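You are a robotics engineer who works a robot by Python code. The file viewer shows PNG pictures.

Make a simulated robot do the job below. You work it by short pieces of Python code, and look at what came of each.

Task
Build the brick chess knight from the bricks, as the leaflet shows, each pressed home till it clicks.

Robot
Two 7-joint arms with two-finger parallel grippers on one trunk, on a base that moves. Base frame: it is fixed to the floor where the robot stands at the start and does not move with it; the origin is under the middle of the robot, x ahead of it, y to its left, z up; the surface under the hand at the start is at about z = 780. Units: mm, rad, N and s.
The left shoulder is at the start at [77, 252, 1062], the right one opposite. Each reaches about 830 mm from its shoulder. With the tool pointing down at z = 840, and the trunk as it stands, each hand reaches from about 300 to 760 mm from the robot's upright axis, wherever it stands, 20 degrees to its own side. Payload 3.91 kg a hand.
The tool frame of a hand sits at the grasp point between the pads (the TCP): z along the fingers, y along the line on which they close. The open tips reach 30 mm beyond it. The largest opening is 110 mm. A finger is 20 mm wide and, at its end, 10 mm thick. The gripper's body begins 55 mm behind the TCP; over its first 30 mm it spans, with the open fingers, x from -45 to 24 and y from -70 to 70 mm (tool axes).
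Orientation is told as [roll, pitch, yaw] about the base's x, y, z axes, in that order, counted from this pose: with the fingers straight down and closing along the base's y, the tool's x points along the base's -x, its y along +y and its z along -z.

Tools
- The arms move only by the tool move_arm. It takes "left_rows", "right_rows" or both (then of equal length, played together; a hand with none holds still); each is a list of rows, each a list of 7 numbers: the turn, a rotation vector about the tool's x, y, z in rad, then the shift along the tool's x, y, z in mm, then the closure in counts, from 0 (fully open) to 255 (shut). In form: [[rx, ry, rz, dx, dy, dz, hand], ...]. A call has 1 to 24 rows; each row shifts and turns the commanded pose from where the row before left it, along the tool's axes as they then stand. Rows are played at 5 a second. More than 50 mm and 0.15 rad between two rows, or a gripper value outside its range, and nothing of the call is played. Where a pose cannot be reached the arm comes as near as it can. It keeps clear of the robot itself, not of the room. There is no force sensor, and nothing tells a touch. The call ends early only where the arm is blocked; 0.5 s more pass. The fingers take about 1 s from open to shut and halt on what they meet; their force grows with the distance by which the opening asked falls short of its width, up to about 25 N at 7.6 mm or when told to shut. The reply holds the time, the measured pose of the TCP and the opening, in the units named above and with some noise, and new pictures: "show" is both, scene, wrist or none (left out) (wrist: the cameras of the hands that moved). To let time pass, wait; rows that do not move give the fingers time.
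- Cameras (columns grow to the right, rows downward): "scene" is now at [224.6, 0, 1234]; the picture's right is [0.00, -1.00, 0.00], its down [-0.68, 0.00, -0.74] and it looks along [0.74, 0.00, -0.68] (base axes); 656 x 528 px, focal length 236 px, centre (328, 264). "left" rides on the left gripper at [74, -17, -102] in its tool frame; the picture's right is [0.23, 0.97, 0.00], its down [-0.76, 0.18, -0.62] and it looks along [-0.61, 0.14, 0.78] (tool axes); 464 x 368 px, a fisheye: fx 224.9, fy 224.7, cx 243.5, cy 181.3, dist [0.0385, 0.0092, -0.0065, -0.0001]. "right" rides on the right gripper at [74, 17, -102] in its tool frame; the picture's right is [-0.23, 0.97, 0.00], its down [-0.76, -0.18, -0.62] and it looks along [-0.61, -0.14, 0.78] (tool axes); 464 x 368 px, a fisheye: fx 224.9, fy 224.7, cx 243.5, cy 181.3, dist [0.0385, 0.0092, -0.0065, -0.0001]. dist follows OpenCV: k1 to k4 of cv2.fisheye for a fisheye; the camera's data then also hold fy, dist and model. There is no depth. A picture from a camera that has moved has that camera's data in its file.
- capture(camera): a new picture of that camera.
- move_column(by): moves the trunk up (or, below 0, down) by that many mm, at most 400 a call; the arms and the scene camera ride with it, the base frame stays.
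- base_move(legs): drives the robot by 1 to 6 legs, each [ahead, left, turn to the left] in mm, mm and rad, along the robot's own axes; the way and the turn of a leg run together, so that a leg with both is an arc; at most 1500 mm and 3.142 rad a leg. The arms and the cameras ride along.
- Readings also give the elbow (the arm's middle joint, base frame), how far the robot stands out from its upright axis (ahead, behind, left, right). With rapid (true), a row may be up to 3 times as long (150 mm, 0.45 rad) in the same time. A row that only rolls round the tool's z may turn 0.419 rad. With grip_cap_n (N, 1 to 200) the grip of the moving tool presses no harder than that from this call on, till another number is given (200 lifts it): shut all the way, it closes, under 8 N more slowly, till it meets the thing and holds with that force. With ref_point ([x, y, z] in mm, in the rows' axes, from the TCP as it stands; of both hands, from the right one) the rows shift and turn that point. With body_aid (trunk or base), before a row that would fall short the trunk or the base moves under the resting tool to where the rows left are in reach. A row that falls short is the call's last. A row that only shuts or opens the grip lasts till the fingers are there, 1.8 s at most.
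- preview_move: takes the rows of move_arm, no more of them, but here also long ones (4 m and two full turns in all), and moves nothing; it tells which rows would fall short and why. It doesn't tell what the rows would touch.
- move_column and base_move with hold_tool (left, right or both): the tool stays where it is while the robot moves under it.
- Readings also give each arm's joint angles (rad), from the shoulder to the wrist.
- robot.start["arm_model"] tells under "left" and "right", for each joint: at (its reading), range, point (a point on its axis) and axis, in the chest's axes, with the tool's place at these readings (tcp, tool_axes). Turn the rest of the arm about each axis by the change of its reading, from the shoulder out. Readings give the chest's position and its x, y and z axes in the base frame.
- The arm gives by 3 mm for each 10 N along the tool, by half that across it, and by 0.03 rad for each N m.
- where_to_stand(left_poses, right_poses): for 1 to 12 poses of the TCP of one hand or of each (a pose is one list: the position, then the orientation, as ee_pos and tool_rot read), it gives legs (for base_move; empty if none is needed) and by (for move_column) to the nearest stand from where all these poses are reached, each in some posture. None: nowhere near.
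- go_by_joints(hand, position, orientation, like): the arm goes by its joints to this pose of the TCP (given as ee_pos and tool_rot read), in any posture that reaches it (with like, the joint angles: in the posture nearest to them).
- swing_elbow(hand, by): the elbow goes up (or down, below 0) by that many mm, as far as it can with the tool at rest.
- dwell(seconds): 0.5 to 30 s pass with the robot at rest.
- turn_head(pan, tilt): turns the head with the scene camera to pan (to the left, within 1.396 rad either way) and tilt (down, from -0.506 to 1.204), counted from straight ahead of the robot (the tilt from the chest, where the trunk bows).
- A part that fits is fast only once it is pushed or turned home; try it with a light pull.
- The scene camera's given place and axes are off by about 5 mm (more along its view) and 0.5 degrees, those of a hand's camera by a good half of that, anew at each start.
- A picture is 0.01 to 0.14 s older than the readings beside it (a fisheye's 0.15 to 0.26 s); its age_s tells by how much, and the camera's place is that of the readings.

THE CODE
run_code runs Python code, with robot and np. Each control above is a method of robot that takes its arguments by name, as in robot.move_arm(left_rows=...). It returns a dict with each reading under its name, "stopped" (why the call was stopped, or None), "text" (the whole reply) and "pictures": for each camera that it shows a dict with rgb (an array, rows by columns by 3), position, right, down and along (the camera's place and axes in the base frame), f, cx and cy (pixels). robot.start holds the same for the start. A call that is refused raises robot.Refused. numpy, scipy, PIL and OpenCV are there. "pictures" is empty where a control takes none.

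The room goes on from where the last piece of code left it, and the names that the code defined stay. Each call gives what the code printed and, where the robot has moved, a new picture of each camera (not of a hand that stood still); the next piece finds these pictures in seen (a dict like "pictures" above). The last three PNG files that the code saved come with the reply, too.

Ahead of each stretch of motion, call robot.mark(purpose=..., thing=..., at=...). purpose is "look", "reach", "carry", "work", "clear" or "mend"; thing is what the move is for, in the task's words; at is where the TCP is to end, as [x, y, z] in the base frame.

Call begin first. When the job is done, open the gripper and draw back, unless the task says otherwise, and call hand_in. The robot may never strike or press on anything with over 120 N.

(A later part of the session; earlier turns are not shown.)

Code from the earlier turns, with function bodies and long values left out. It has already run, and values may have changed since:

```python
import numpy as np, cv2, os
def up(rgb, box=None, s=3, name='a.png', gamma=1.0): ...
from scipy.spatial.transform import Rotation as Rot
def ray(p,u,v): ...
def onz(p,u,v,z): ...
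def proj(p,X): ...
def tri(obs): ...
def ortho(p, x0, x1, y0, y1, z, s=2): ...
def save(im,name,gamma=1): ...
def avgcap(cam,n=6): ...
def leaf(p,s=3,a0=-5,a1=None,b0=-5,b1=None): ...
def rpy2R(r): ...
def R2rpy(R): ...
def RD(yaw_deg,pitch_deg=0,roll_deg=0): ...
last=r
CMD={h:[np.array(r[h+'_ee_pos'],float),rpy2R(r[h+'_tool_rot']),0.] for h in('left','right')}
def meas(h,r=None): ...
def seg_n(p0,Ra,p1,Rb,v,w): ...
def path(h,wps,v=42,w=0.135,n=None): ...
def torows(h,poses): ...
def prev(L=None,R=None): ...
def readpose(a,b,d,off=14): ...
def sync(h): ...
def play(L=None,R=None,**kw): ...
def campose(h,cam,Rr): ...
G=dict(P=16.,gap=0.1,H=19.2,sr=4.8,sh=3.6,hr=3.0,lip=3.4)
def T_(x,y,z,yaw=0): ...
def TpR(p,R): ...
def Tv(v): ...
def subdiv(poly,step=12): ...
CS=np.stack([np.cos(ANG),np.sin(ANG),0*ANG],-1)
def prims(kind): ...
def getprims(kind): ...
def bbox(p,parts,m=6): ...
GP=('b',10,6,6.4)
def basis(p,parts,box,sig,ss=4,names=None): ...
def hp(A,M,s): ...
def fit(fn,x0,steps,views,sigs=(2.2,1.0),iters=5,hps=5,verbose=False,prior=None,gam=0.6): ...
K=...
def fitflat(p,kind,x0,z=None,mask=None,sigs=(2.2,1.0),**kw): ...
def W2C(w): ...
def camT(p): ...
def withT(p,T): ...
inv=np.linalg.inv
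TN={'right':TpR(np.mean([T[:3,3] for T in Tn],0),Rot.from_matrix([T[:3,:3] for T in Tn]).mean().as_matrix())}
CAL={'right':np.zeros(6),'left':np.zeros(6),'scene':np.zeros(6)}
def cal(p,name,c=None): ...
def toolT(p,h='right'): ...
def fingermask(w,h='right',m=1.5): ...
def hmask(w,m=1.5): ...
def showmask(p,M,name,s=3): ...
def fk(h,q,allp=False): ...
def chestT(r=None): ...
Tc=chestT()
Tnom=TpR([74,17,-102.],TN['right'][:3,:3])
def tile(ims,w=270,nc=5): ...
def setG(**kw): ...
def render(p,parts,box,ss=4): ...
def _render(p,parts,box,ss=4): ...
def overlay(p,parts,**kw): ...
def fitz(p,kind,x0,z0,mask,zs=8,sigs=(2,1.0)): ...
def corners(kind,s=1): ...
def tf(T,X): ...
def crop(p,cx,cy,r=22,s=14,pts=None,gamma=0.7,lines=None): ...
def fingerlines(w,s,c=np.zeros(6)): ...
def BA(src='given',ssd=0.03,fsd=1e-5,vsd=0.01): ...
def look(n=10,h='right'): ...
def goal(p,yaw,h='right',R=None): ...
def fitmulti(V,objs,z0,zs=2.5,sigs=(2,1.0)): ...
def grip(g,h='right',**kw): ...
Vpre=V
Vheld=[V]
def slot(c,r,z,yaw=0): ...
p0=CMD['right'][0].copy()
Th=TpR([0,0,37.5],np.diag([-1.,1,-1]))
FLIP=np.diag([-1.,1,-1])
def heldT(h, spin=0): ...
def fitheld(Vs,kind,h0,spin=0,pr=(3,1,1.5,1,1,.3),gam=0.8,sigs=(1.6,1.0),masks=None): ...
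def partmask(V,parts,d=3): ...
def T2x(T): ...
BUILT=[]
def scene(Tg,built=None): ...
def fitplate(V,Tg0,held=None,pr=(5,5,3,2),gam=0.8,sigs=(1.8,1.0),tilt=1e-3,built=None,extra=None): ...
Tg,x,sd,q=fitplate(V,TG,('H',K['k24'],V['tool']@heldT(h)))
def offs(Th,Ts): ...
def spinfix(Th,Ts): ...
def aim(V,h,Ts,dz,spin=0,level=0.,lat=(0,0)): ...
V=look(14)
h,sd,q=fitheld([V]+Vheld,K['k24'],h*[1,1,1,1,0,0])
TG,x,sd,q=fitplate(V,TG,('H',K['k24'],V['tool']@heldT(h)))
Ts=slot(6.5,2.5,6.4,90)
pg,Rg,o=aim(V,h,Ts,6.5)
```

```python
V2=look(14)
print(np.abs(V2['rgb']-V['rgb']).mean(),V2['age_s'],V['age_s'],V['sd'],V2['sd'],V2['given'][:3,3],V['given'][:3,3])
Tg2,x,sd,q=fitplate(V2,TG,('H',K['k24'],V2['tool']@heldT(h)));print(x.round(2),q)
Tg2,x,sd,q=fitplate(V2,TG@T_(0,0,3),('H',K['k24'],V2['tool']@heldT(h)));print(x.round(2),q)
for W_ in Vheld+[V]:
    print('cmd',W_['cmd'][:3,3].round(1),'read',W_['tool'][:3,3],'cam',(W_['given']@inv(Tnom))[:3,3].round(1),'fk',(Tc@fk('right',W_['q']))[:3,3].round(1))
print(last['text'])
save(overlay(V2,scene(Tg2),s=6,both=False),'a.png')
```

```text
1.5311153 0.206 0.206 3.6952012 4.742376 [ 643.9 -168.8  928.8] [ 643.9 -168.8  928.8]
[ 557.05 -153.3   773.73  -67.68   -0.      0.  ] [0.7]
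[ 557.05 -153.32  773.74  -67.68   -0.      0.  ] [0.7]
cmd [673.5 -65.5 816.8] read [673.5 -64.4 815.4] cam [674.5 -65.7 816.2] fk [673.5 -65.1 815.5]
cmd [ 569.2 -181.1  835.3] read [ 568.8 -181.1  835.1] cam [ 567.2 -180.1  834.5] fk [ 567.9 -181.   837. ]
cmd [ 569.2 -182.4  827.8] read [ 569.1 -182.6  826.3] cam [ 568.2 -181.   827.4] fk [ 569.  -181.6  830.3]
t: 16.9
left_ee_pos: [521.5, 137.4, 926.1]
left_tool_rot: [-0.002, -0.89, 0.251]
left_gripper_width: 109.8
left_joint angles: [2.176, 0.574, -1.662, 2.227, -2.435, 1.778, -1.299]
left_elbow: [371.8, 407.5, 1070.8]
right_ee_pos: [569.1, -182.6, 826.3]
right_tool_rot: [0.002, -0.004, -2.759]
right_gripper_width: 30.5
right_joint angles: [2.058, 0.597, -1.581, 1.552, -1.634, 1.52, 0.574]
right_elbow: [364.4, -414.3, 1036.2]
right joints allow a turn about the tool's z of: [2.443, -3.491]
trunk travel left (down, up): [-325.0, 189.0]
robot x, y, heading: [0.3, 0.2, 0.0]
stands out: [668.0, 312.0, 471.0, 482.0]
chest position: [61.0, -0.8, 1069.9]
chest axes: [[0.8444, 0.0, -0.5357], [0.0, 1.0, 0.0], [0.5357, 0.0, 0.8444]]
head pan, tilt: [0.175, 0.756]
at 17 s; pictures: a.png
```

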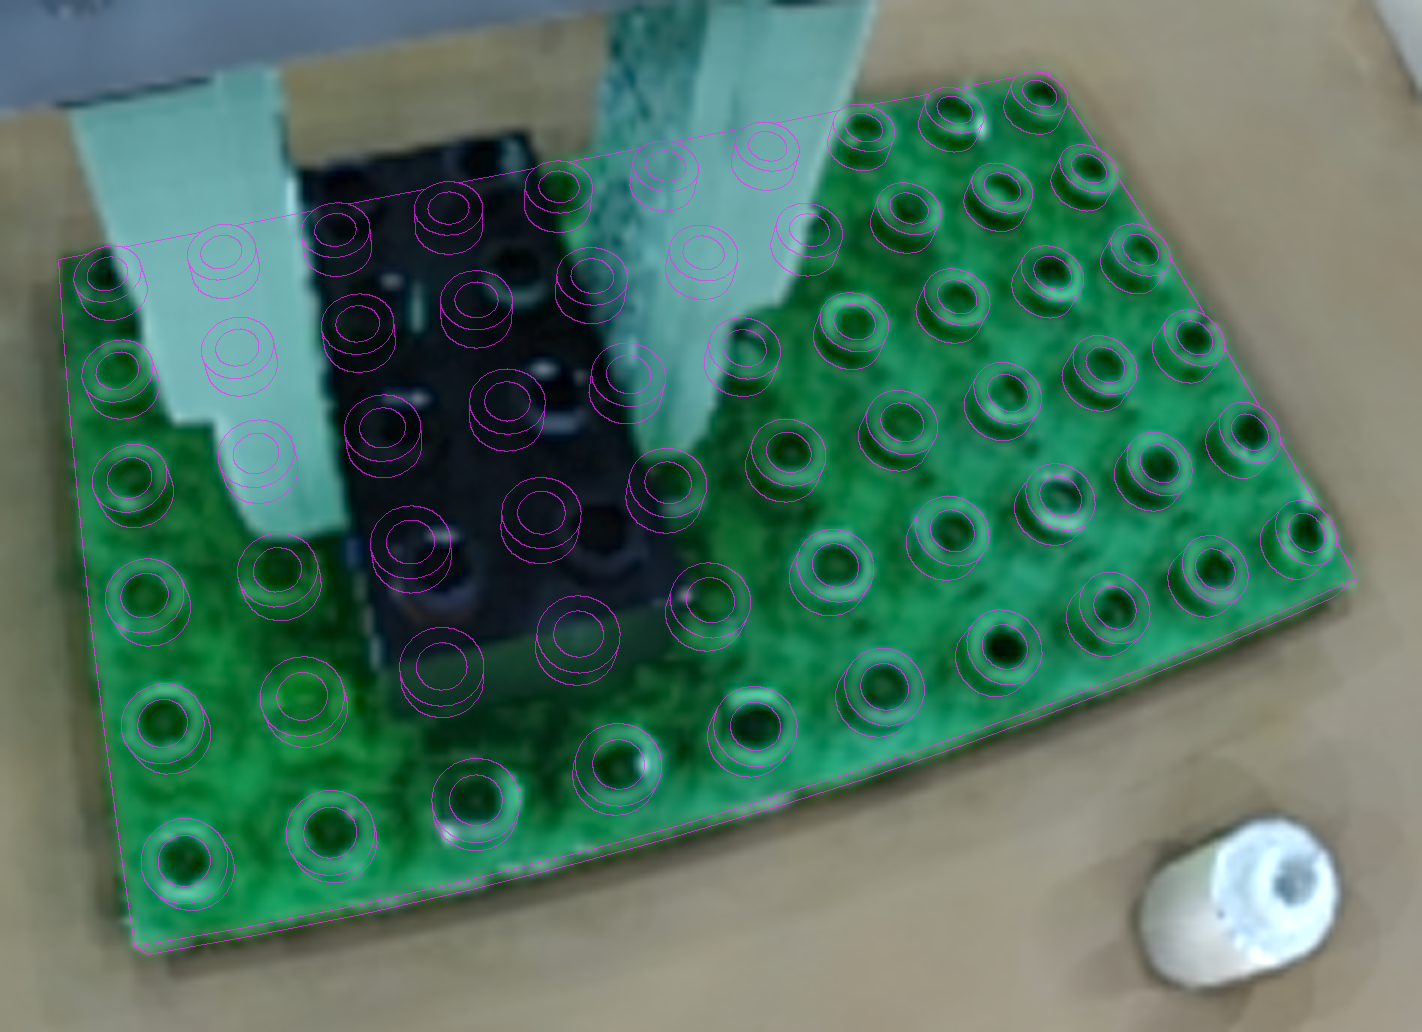

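```python
last=robot.dwell(seconds=0.5)
V=look(14)
def srcs(W_): print('cmd',W_['cmd'][:3,3].round(1),'read',W_['tool'][:3,3],'cam',(W_['given']@inv(Tnom))[:3,3].round(1),'fk',(Tc@fk('right',W_['q']))[:3,3].round(1),'chest',last['chest position'])
srcs(V)
h,sd,q=fitheld([V,V2]+Vheld,K['k24'],h*[1,1,1,1,0,0]);print(h.round(2))
TG,x,sd,q=fitplate(V,TG,('H',K['k24'],V['tool']@heldT(h)));print(x.round(2),q)
Ts=slot(6.5,2.5,6.4,90);pg,Rg,o=aim(V,h,Ts,6.5);print(o.round(2))
```

```text
cmd [ 569.2 -182.4  827.8] read [ 568.9 -182.3  826.5] cam [ 568.1 -180.6  827.5] fk [ 569.  -181.6  830.3] chest [60.9, -0.8, 1069.9]
[-0.1  -0.37 37.64  0.26  0.53  0.21]
[ 555.9  -152.62  775.91  -67.69   -0.     -0.  ] [0.71]
[-0.52  0.1   6.55 -0.13 -0.1   0.3 ]
at 17 s; pictures: scene
```

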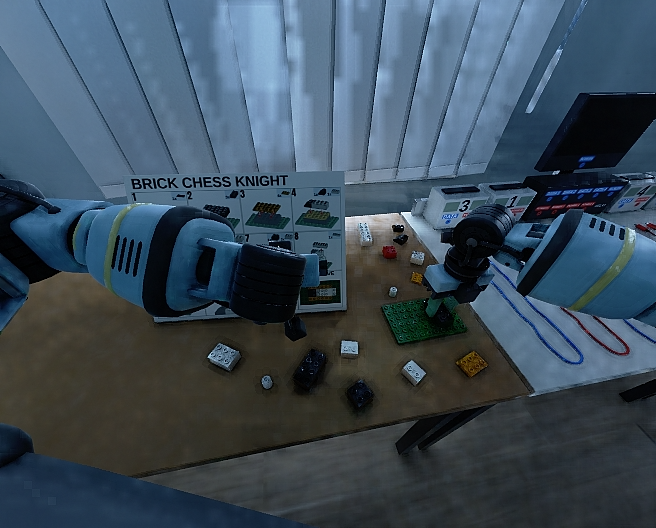

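```python
def rest(ps,n=1): return ps+[ps[-1]]*n
def look(n=12,h='right',frame='cmd'):
    p=avgcap(h,n); C=TpR(CMD[h][0],CMD[h][1]); Rd=TpR(*meas(h)); T=C if frame=='cmd' else Rd
    q=withT(p,T@TN[h]@Tv(CAL[h])); q['tool']=T; q['read']=Rd; q['given']=camT(p); q['w']=last[h+'_gripper_width']; q['q']=last[h+'_joint angles']
    q['cmd']=C; q['mask']=hmask(q['w']) if h=='right' else None
    return q
def state(kind,sl,h,spin=0,Tg0=None,show=True,name='a.png',box=(170,60,310,205),Vs=None,pr=(3,1,3,1,2,.5),tilt=1e-3):
    V=look()
    h,sd,q1=fitheld([V]+(Vs or []),kind,h,spin,pr=pr)
    Tg0=TG if Tg0 is None else Tg0
    Tg0=V['cmd']@inv(TpR(V['cmd'][:3,3]+(V['read'][:3,3]-V['cmd'][:3,3])*(np.linalg.norm(V['read'][:3,3]-V['cmd'][:3,3])>3),V['cmd'][:3,:3]))@Tg0
    H_=('H',kind,V['tool']@heldT(h,spin))
    Tg,x,sd,q2=fitplate(V,Tg0,H_,tilt=tilt)
    o=offs(H_[2],spinfix(H_[2],Tg@sl))
    print('held',h.round(2),q1,'plate',x.round(2),q2,'\n  OFFSET',o.round(2),'read-cmd',(V['read'][:3,3]-V['cmd'][:3,3]).round(1))
    if show: save(overlay(V,scene(Tg)+[H_],s=5,box=box),name)
    return V,h,Tg,o
def SL(c,r,z,yaw=0): return T_((c-4.5)*16,(r-2.5)*16,z,yaw)
Vheld+=[V2,V]
robot.mark(purpose="work",thing="black 2x4 brick",at=[float(Ts[0,3]),float(Ts[1,3]),821.])
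pa,Ra,_=aim(V,h,Ts,5.2);pb,Rb,_=aim(V,h,Ts,0)
play(R=rest(path('right',[(pa,Ra,255),(pb,Rb,255,3),(pb-[0,0,3],Rb,255,3)]),2))
TGc=V['cmd']@inv(V['tool'])@TG; TG=TGc
V,h1,Tg1,o=state(K['k24'],SL(6.5,2.5,6.4,90),h)
```

```text
right t 18.7 pos [ 568.6 -180.9  824.9] err [-0.1  1.6  6.7] rpy [   0.2    0.  -158.1] rerr [-0.13 -0.11  0.06] w 30.5 q [2.051, 0.597, -1.581, 1.552, -1.641, 1.513, 0.576]
held [-1.26 -0.52 38.75  0.15 -0.56  0.36] [0.5] plate [ 555.59 -153.16  770.05  -67.73   -0.      0.  ] [0.7] 
  OFFSET [ 0.31 -0.38  3.03 -0.27 -0.35 -0.61] read-cmd [-0.1  1.6  6.7]
at 19 s; pictures: scene, a.png
```

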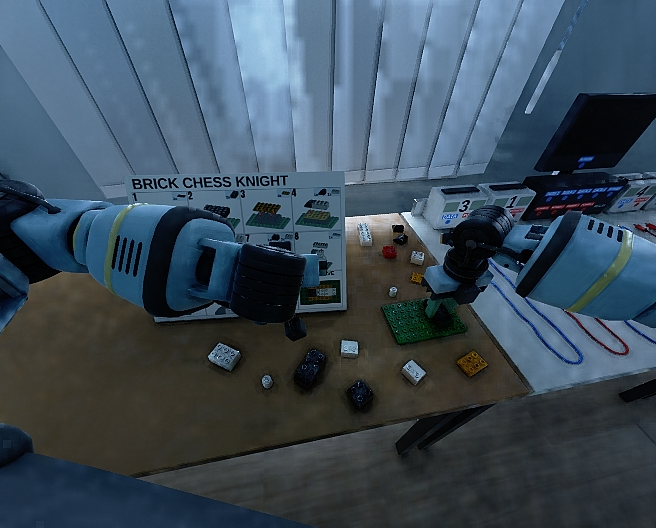

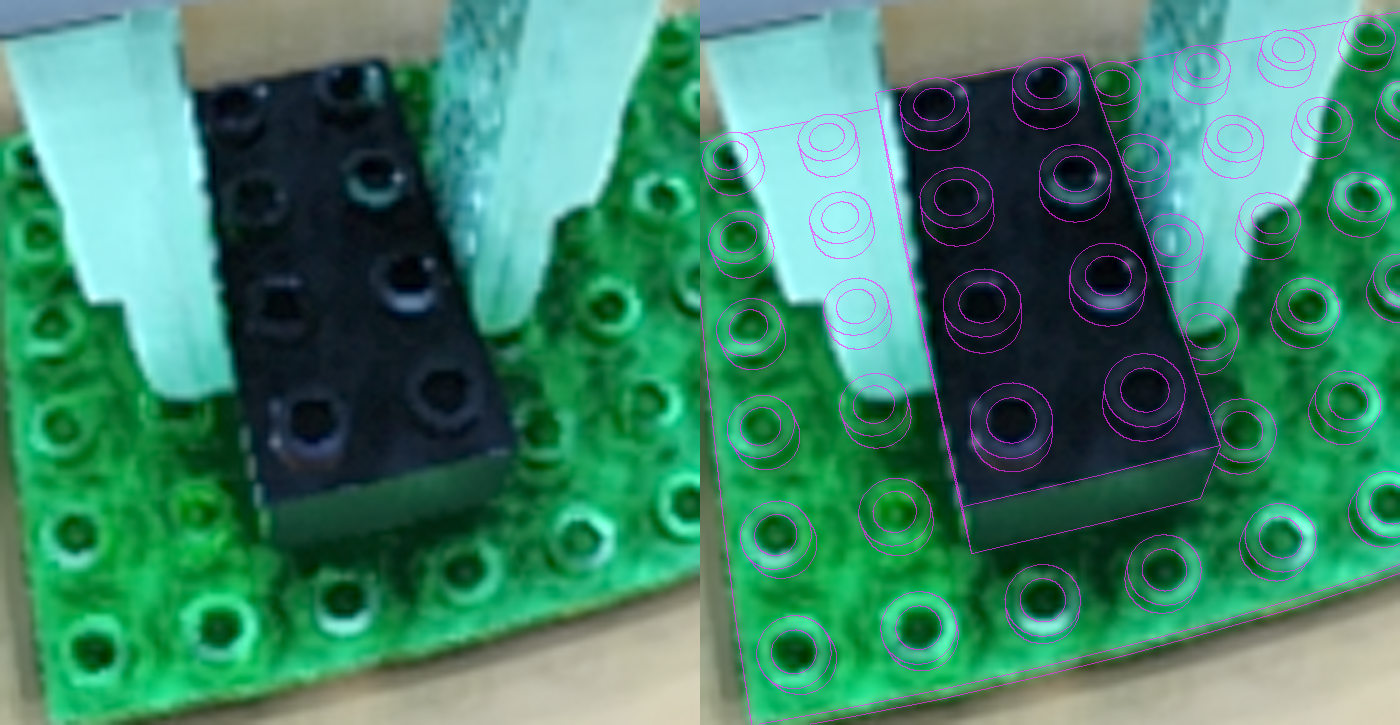

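```python
sl=SL(6.5,2.5,6.4,90)
for hh in (h,h1,h*[1,1,1,1,0,0]):
    Th=V['tool']@heldT(hh);print(hh.round(2),offs(Th,spinfix(Th,Tg1@sl)).round(2))
for Vs in ([Vheld[0]],[Vheld[1]],[Vheld[2]],[Vheld[3]],[V]):
    hh,sd,q=fitheld(Vs,K['k24'],[0,0,37.6,0,0,0],pr=(3,1,.01,1,.01,.01));print(hh.round(2),sd.round(2),q)
def big(V,box,s=10,gain=None,gamma=0.6,flip=True):
    x0,y0,x1,y1=box; im=np.clip(cv2.resize(V['rgb'][y0:y1,x0:x1].astype(np.float32),None,fx=s,fy=s,interpolation=cv2.INTER_CUBIC),0,255)
    gain=gain or 245/np.percentile(im,99.7); im=255*np.clip(im*gain/255,0,1)**gamma
    return im[::-1,::-1] if flip else im
Sx=avgcap('scene',8)
save(big(Sx,(405,285,475,345),16,flip=False),'a.png')
```

```text
[-0.1  -0.37 37.64  0.26  0.53  0.21] [-0.86 -0.22  4.14 -0.15 -0.2   0.48]
[-1.26 -0.52 38.75  0.15 -0.56  0.36] [ 0.31 -0.38  3.03 -0.27 -0.35 -0.61]
[-0.1  -0.37 37.64  0.26  0.    0.  ] [-0.86 -0.22  4.14 -0.15  0.01 -0.05]
[-0.08 -0.3  37.6   0.18  0.    0.  ] [0.06 0.06 0.01 0.15 0.01 0.01] [0.72]
[-0.4  -0.34 37.6   0.35  0.    0.  ] [0.06 0.07 0.01 0.16 0.01 0.01] [0.63]
[-0.33 -0.35 37.6   0.41  0.    0.  ] [0.09 0.09 0.01 0.2  0.01 0.01] [0.45]
[-0.39 -0.3  37.6   0.3   0.    0.  ] [0.08 0.09 0.01 0.21 0.01 0.01] [0.44]
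[-0.46 -0.26 37.6   0.15  0.    0.  ] [0.07 0.07 0.01 0.18 0.01 0.01] [0.49]
at 19 s; pictures: a.png
```

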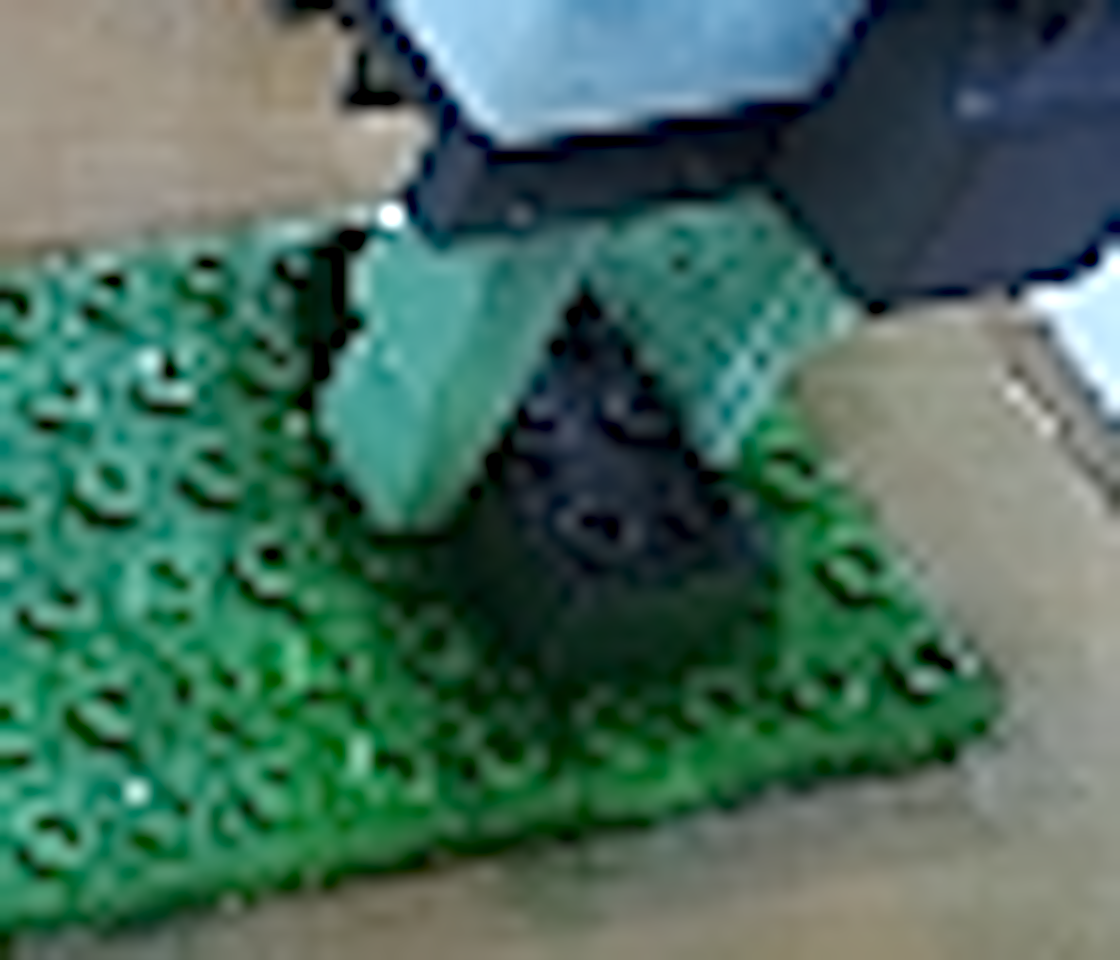

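```python
h=np.array([-0.4,-0.32,37.6,0.25,0,0])
p0=CMD['right'][0].copy()
play(R=rest(path('right',[(p0+[0.5,0.2,-6.5],None,255,3.5)]),2))
V,h1,Tg1,o=state(K['k24'],sl,h,pr=(3,1,1.5,1,1,.3))
```

```text
right t 19.6 pos [ 569.4 -182.   822.6] err [ 0.2  0.3 10.9] rpy [   0.1    0.  -158.1] rerr [-0.02 -0.07  0.06] w 30.5 q [2.046, 0.597, -1.583, 1.548, -1.646, 1.508, 0.572]
held [-0.8  -0.23 38.22  0.43  0.04  0.07] [0.53] plate [ 556.05 -152.95  766.59  -67.81   -0.      0.  ] [0.7] 
  OFFSET [-0.23 -0.06  0.52  0.1  -0.06 -0.01] read-cmd [ 0.2  0.3 10.9]
at 20 s; pictures: scene, right, a.png
```

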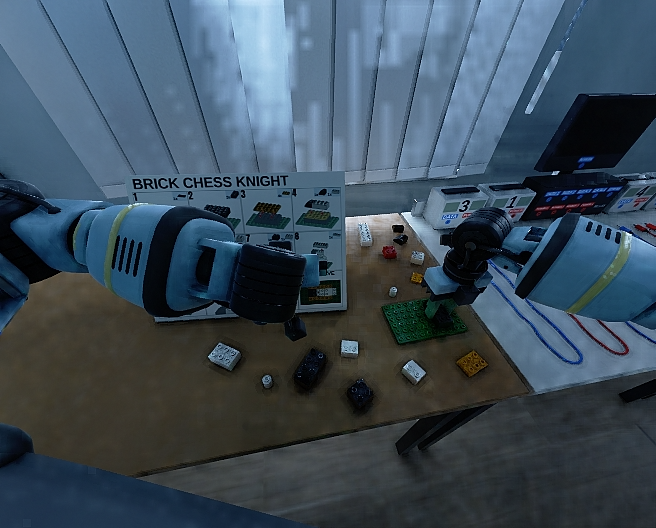

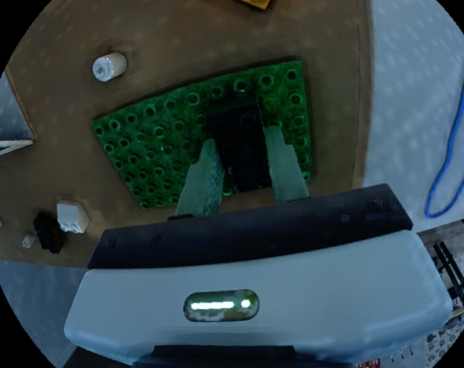

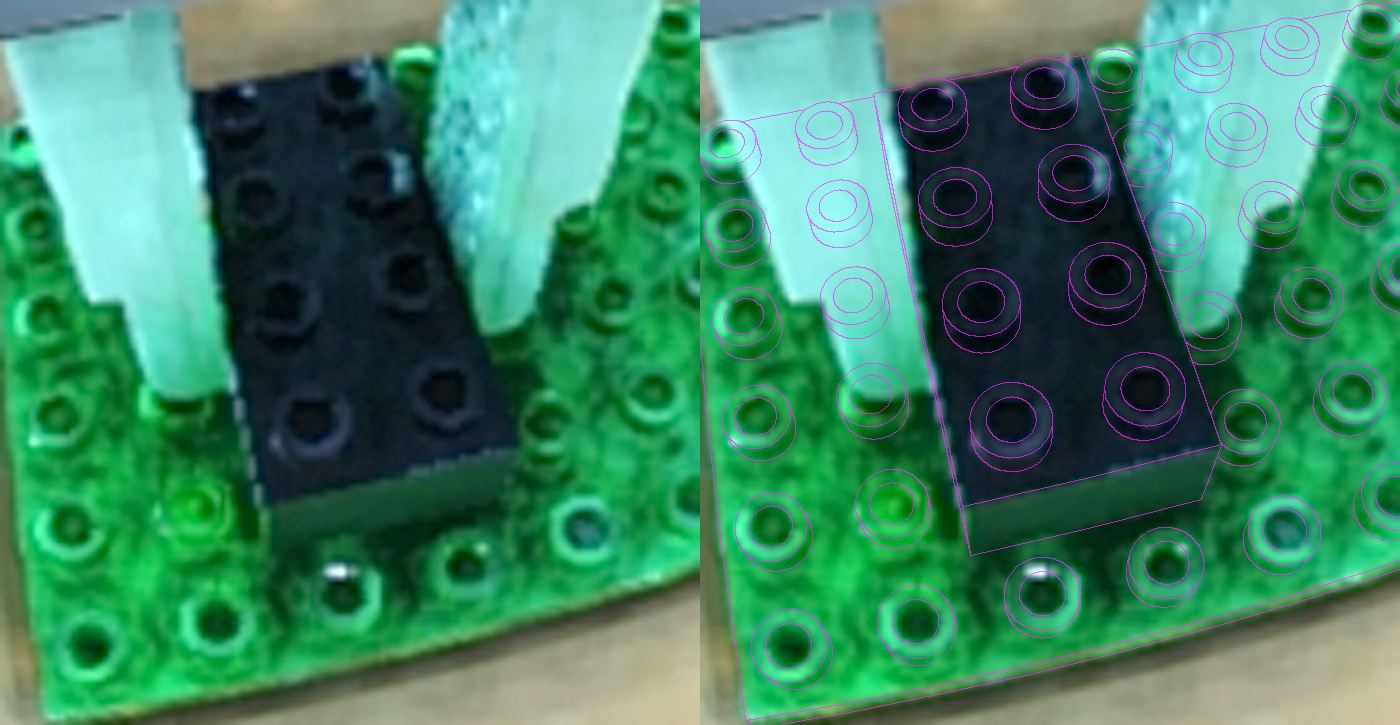

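```python
p0=CMD['right'][0].copy()
play(R=rest(path('right',[(p0+[0,0,-4.5],None,255,3)]),2))
V,h1,Tg1,o=state(K['k24'],sl,h,pr=(3,1,1.5,1,1,.3))
```

```text
right t 20.5 pos [ 569.5 -181.9  822.6] err [ 0.3  0.4 15.4] rpy [   0.1    0.1 -158.1] rerr [ 0.   -0.12  0.06] w 30.5 q [2.044, 0.597, -1.581, 1.546, -1.646, 1.506, 0.571]
held [-0.93 -0.31 38.14  0.45 -0.52  0.1 ] [0.47] plate [ 556.01 -152.83  761.86  -67.78   -0.      0.  ] [0.72] 
  OFFSET [-0.08 -0.02  0.82  0.09 -0.09 -0.58] read-cmd [ 0.3  0.4 15.4]
at 21 s; pictures: scene, a.png
```

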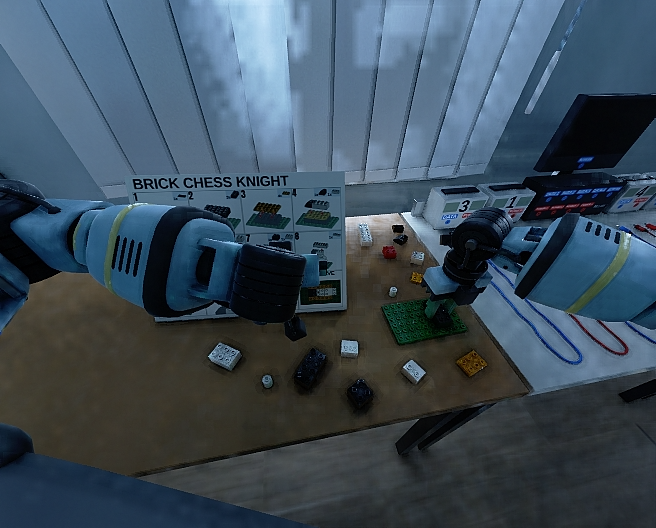

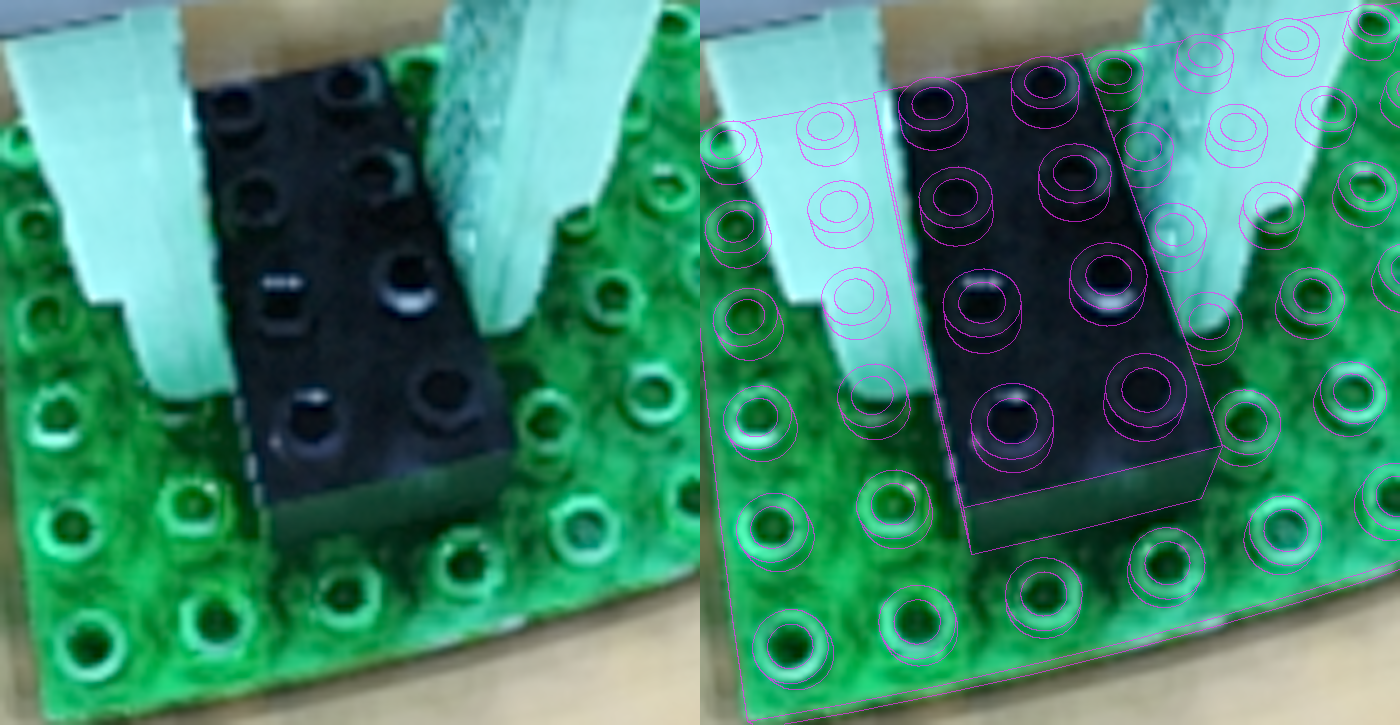

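```python
p0=CMD['right'][0].copy()
play(R=rest(path('right',[(p0+[0,0,15.3],None,255,8),(p0+[0,0,17.8],None,255,3)]),2))
V,h1,Tg1,o=state(K['k24'],sl,h,pr=(3,1,1.5,1,1,.3),tilt=2)
```

```text
right t 21.6 pos [ 568.6 -181.7  824.2] err [-0.6  0.6 -0.8] rpy [   0.1   -0.3 -158. ] rerr [-0.18  0.18  0.12] w 30.5 q [2.049, 0.597, -1.578, 1.553, -1.642, 1.518, 0.576]
held [-0.53 -0.34 37.82  0.44 -0.13  0.15] [0.42] plate [ 555.78 -152.8   779.52  -67.85   -0.53    0.19] [0.74] 
  OFFSET [-0.66  0.05  1.39  0.14  0.06  0.34] read-cmd [-0.6  0.6 -0.8]
at 22 s; pictures: scene, a.png
```

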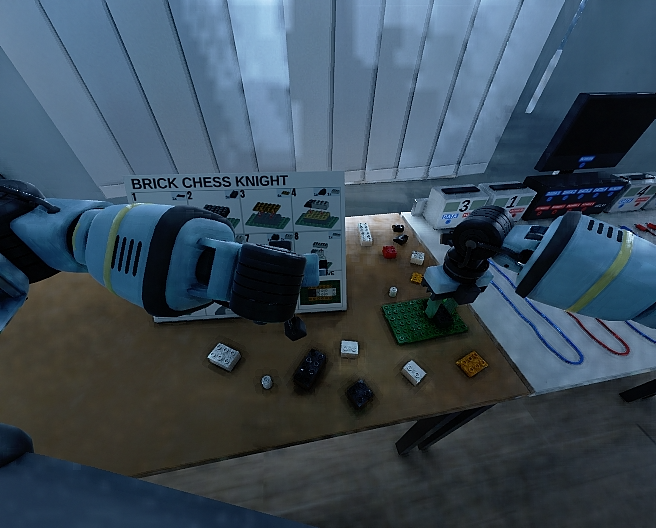

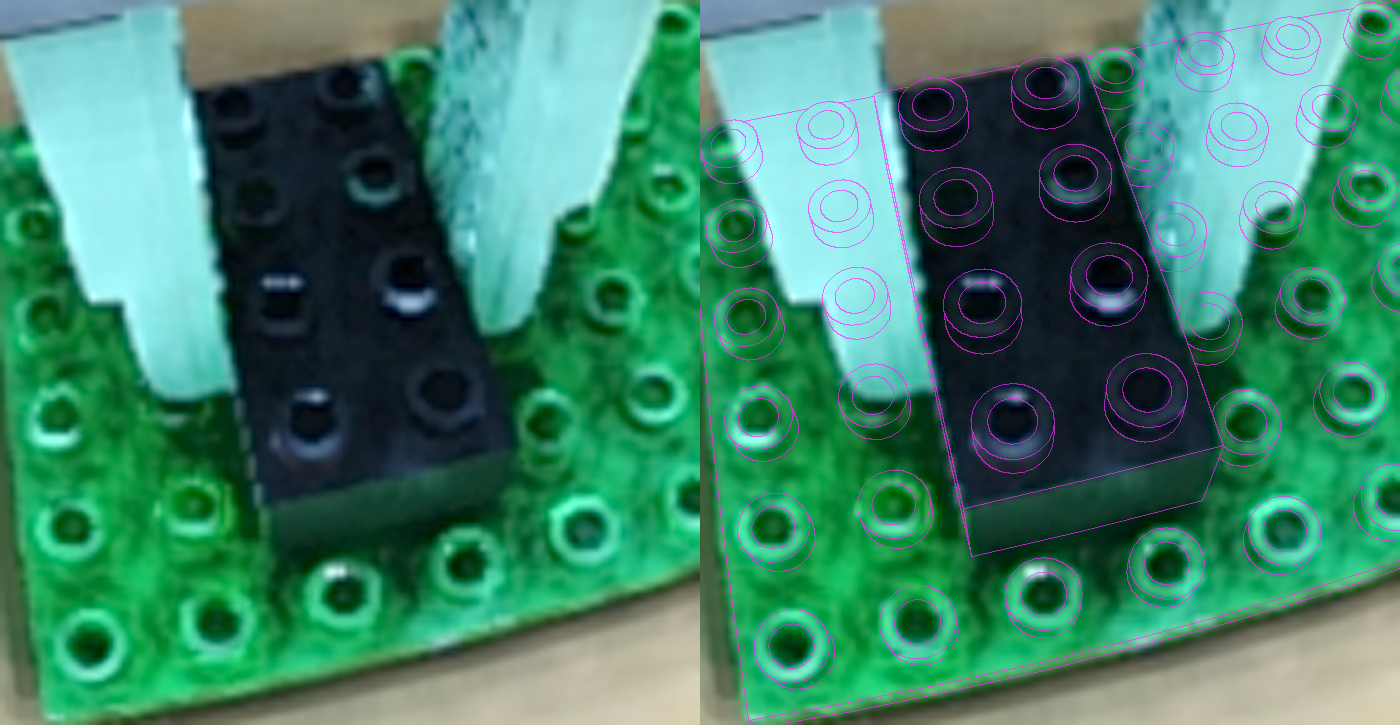

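```python
def recam(W_): 
    q=withT(W_,W_['cmd']@TN['right']@Tv(CAL['right']));q['tool']=W_['cmd'];return q
ims=[]
for W_ in (recam(Vheld[3]),V):
    for kind,x0 in((K['rd'],[618,-82,0]),(K['k24'],[398,66,-18.7])):
        x,sd,q=fitflat(W_,kind,x0,z=777.2,mask=W_['mask'],sigs=(3,1.8,1.0),prior=(x0,[50,50,.01 if kind[0]=='r' else 20]));print(x.round(2),q)
        ims.append(overlay(W_,[('o',kind,T_(x[0],x[1],777.2,x[2]))],s=8,both=False))
save(tile(ims,330,4),'a.png')
```

```text
[614.72 -86.7    0.  ] [0.88]
[400.2   66.51 -18.92] [0.87]
[614.88 -86.54  -0.  ] [0.86]
[398.98  67.07 -18.33] [0.84]
at 22 s; pictures: a.png
```

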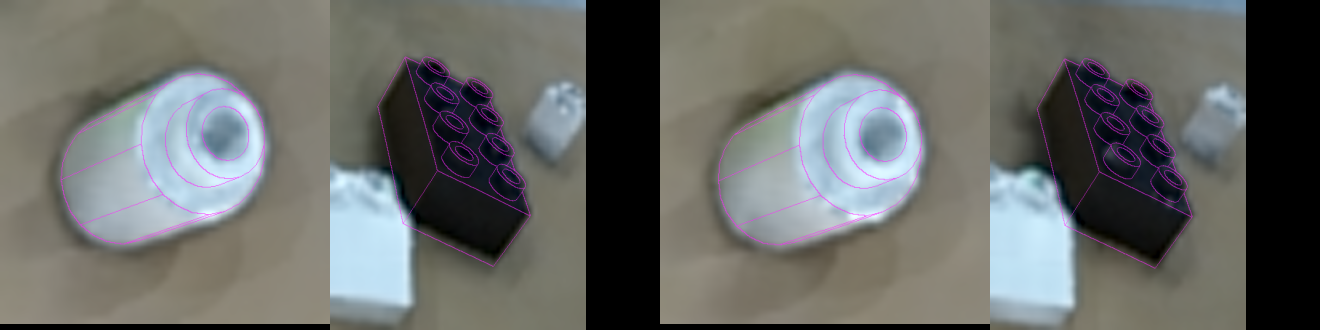

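```python
BUILT.append(('k1',K['k24'],sl))
TG=T_(555.9,-152.8,777.2,-67.8)
p0=CMD['right'][0].copy()
robot.mark(purpose="clear",thing="black 2x4 brick",at=[float(p0[0]),float(p0[1]),865.])
play(R=path('right',[(p0-[0,0,3],None,255)])+[(p0-[0,0,3],CMD['right'][1],W2C(44))],quiet=True)
pL,RL=np.array([360,370,1020.]),RD(15,-20)
Rp=path('right',[(p0+[0,0,14],None,W2C(44)),(p0+[-10,14,45],None,W2C(50)),([430,20,885],RD(-115),W2C(88),32),([399,67,862],RD(-108.5),W2C(88),25)])
Lp=path('left',[(pL,RL,0)],n=8)
o=robot.preview_move(left_rows=torows('left',Lp+[Lp[-1]]*(len(Rp)-len(Lp))),right_rows=torows('right',Rp));print(len(Rp),o['text'])
if 'every row' in o['text'] and 'short' not in o['text']:
    robot.mark(purpose="reach",thing="black 2x4 brick",at=[399,67,816])
    play(L=Lp,R=rest(Rp))
    V=look();ZT=777.2
    x,ims=fitmulti(V,[(K['k24'],[399,67,-18.5])],777.2,zs=1);save(ims[0],'a.png')
```

```text
13 every row is in reach
left t 25.3 pos [ 360.4  375.5 1018.7] err [ 0.4  5.5 -1.3] rpy [ -0.5 -20.1  14.9] rerr [-0.44 -0.23 -0.28] w 109.8 q [2.389, 1.518, -1.262, 2.433, -1.454, 1.782, -1.979]
right t 25.3 pos [399.   67.9 860.6] err [ 0.   0.9 -1.4] rpy [   0.1   -0.2 -108.2] rerr [-0.25 -0.04  0.33] w 88.5 q [2.101, 0.054, -1.567, 1.763, -1.606, 1.581, 0.456]
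z 777.54 0.26 [[397.76, 70.9, -18.1]] [0.86]
at 25 s; pictures: scene, right, left, a.png
```

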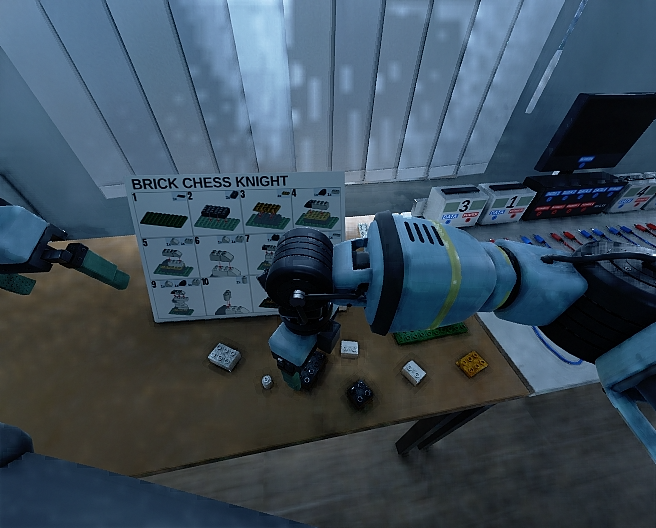

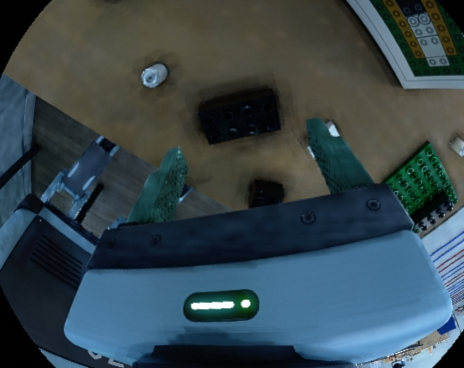

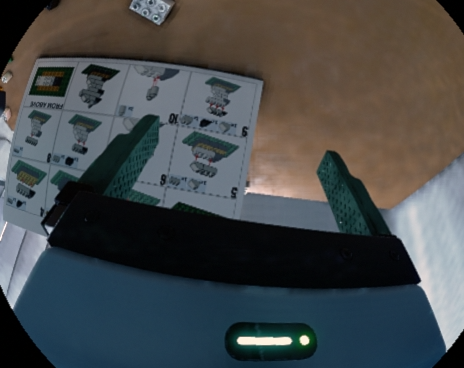

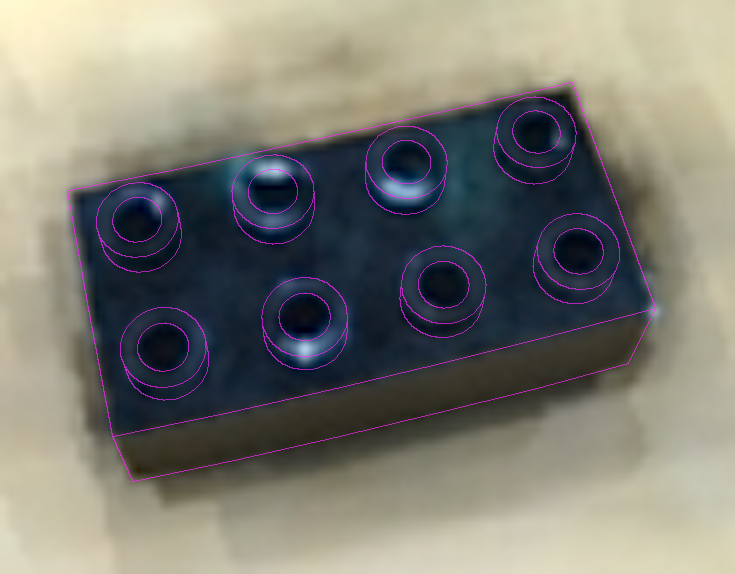

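```python
def grasp(xy,z,yaw,w0,w1,R=None,lift=None):
    Rg=RD(yaw) if R is None else R; pg=np.array([xy[0],xy[1],z],float)
    dz=CMD['right'][0][2]-z
    ps=path('right',[(pg+[0,0,min(22,dz*.55)],Rg,W2C(w0),24),(pg,Rg,W2C(w1),12)])
    play(R=rest(ps),quiet=True); play(R=[(pg,Rg,255)]*2)
def hoverpose(Tg,sl,h,spin,dz,lat=(0,0),yaw_near=None):
    """tool pose that holds the brick dz above its slot; lat in plate axes"""
    Ts=Tg@T_(lat[0],lat[1],dz)@sl; Tt=Ts@inv(heldT(np.array(h)*[1,1,1,1,0,0],spin))
    if yaw_near is not None and Tt[:3,0]@RD(yaw_near)[:,0]<0: Tt=Ts@T_(0,0,0,180)@inv(heldT(np.array(h)*[1,1,1,1,0,0],spin))
    return Tt[:3,3],Tt[:3,:3]
grasp(x[1:3],815.9,x[3]-90,82,76)
V=look();Vheld=[V];spin=90
h,sd,q=fitheld([V],K['k24'],[0,-.3,38.5,0,0,0],spin,pr=(3,1,.5,1,.3,.3));print(h.round(2),q)
save(overlay(V,[('H',K['k24'],V['tool']@heldT(h,spin))],s=5),'b.png')
sl=SL(4.5,2.5,6.4,90)
pg,Rg=hoverpose(TG,sl,h,spin,11,(-4,0),-68)
p0=CMD['right'][0].copy()
robot.mark(purpose="carry",thing="black 2x4 brick",at=[float(pg[0]),float(pg[1]),822.])
play(R=rest(path('right',[(p0+[0,0,15],None,255),(p0+[12,-16,42],None,255),(pg+[-14,24,26],Rg,255,38),(pg+[-3,6,8],Rg,255),(pg,Rg,255)])))
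V,h,Tg1,o=state(K['k24'],sl,h,spin,Vs=Vheld,pr=(3,1,.5,1,.3,.3))
```

```text
right t 27.5 pos [396.3  71.8 815.9] err [-1.5  0.9  0. ] rpy [   0.1   -0.2 -108.1] rerr [-0.24  0.02  0.04] w 62.4 q [2.032, 0.04, -1.635, 1.742, -1.684, 1.524, 0.452]
[ 0.24  0.05 34.79 -0.33  0.61  0.23] [0.82]
right t 29.9 pos [ 554.6 -149.7  829. ] err [ 0.2 -0.4 -0.4] rpy [  0.1   0.1 -67.4] rerr [ 0.15 -0.06  0.04] w 62.4 q [2.059, 0.552, -1.6, 1.597, -1.634, 1.503, -0.915]
held [-0.01  0.16 34.87  0.19  0.8  -0.15] [0.52, 0.83] plate [ 558.47 -154.59  775.51  -67.88   -0.     -0.  ] [0.67] 
  OFFSET [-1.6   6.37 12.61  0.59  0.8  -0.15] read-cmd [ 0.2 -0.4 -0.4]
at 30 s; pictures: scene, right, b.png, a.png
```

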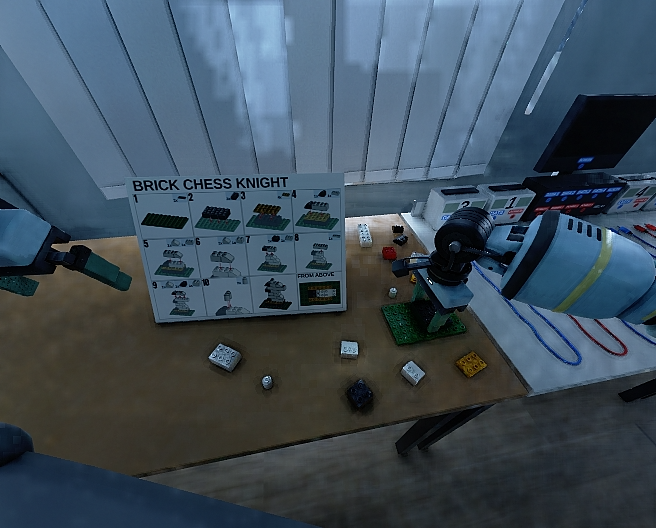

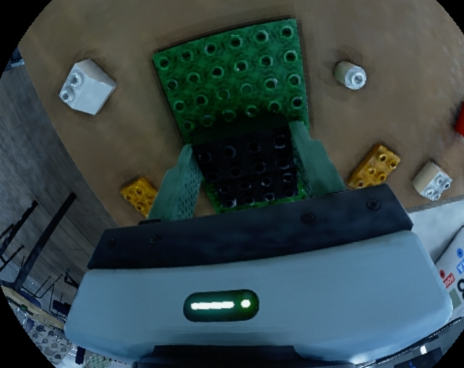

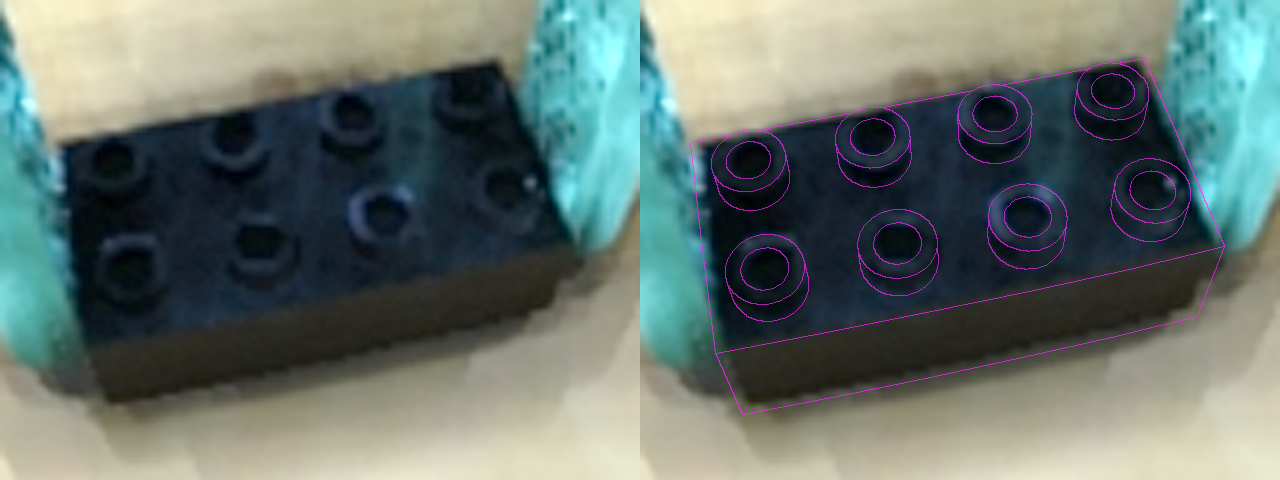

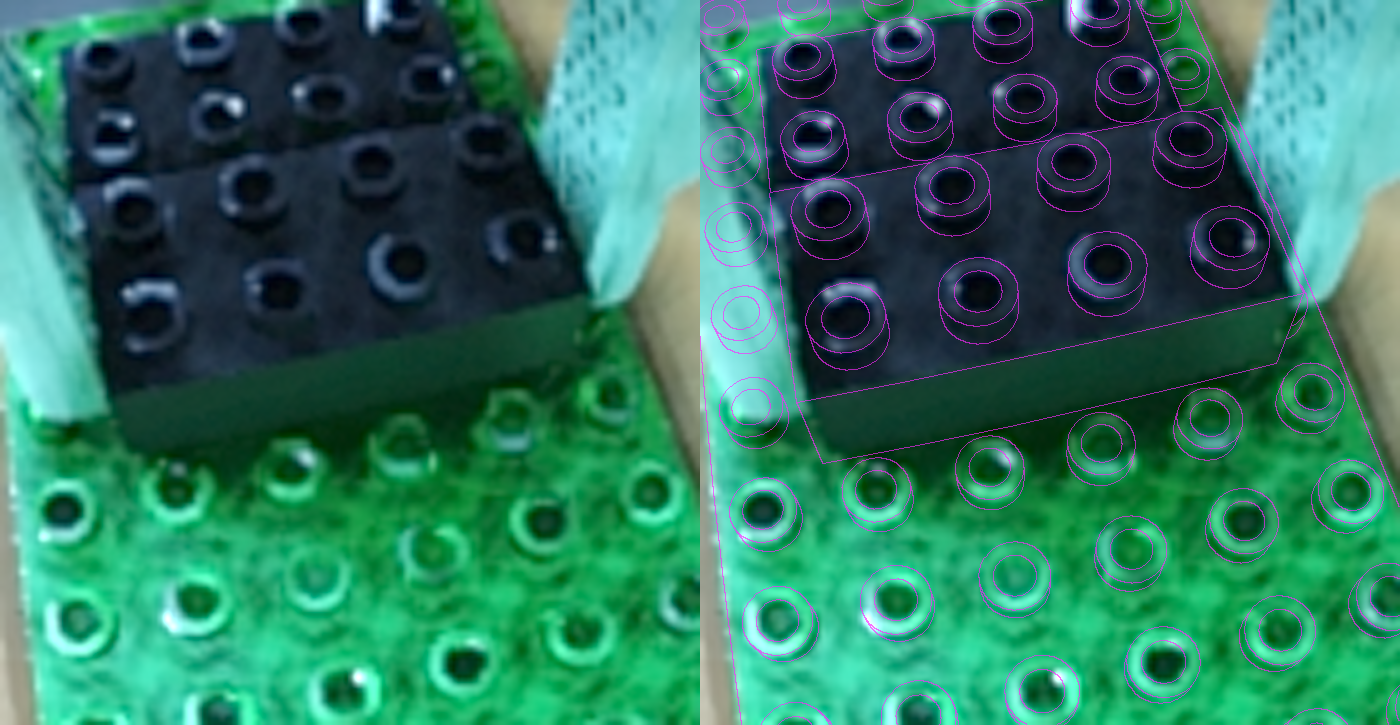

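```python
def studmask(V,parts,r=6.3,sel=None):
    M=np.zeros((368,464),np.uint8)
    for n,k,T in parts:
        for s in getprims(k)[1]:
            cv2.fillConvexPoly(M,np.round(proj(V,tf(T,s+[0,0,G['sh']-0.6]+CS*r))*16).astype(np.int32),1,shift=4)
    return M.astype(np.float32)
def fitheld2(Vs,kind,h0,spin=0,pr=(3,1,1.5,1,.01,.01),gam=0.5,r=6.0,sigs=(1.4,1.0)):
    h=np.array(h0,float)
    for sg in sigs:
        fn=lambda x:[(V,[('H',kind,V['tool']@heldT(x,spin))]) for V in Vs]
        vs=[dict(mask=hmask(V['w'],m=0.3)*studmask(V,pp,r)) for V,pp in fn(h)]
        h,sd,q=fit(fn,h,[.3,.3,.8,.7,1.5,1.5],vs,sigs=(sg,),iters=7,prior=(h0,pr),gam=gam,hps=4)
    return h,sd,q
Vfirst=[recam(v) for v in (Vpre,V2)]
for gam in(.3,.6,1.):
    for W_ in Vheld+[V]:
        hh,sd,q=fitheld2([W_],K['k24'],[-1.5,0,38,0,0,0],90,pr=(5,3,5,2,.01,.01),gam=gam);print(gam,hh[:4].round(2),sd[:4].round(2),q)
    for W_ in Vfirst:
        hh,sd,q=fitheld2([W_],K['k24'],[-.5,0,38,0,0,0],0,pr=(5,3,5,2,.01,.01),gam=gam);print('   first',gam,hh[:4].round(2),sd[:4].round(2),q)
hh,sd,q=fitheld2(Vheld+[V],K['k24'],[-1.5,0,38,0,0,0],90,pr=(5,3,5,2,.01,.01));print(hh.round(2))
save(np.vstack([overlay(W_,[('H',K['k24'],W_['tool']@heldT(hh,90))],s=6,box=(182,110,305,190)) for W_ in Vheld+[V]]),'a.png')
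```

```text
0.3 [-1.92 -0.28 37.42  0.24] [0.24 0.08 0.39 0.18] [0.76]
0.3 [-2.15 -0.25 37.84  0.26] [0.22 0.07 0.38 0.17] [0.7]
   first 0.3 [-0.55  0.47 38.41  0.55] [0.2  0.08 0.34 0.17] [0.68]
   first 0.3 [-0.38 -0.27 38.07  0.3 ] [0.26 0.1  0.44 0.22] [0.62]
0.6 [-2.11 -0.34 37.64  0.32] [0.24 0.08 0.37 0.16] [0.8]
0.6 [-2.14 -0.27 37.81  0.36] [0.22 0.08 0.39 0.17] [0.69]
   first 0.6 [-0.39  0.42 38.11  0.38] [0.2  0.08 0.34 0.17] [0.72]
   first 0.6 [-0.48 -0.31 38.25  0.38] [0.26 0.1  0.44 0.22] [0.66]
1.0 [-1.75 -0.24 36.94  0.37] [0.17 0.08 0.25 0.13] [0.84]
1.0 [-2.27 -0.31 37.94  0.4 ] [0.27 0.09 0.45 0.21] [0.6]
   first 1.0 [-0.26  0.34 37.82  0.21] [0.19 0.08 0.27 0.16] [0.74]
   first 1.0 [ 0.19 -0.14 37.21  0.54] [0.24 0.1  0.34 0.22] [0.68]
[-1.93 -0.25 37.43  0.29 -0.   -0.  ]
at 30 s; pictures: a.png
```

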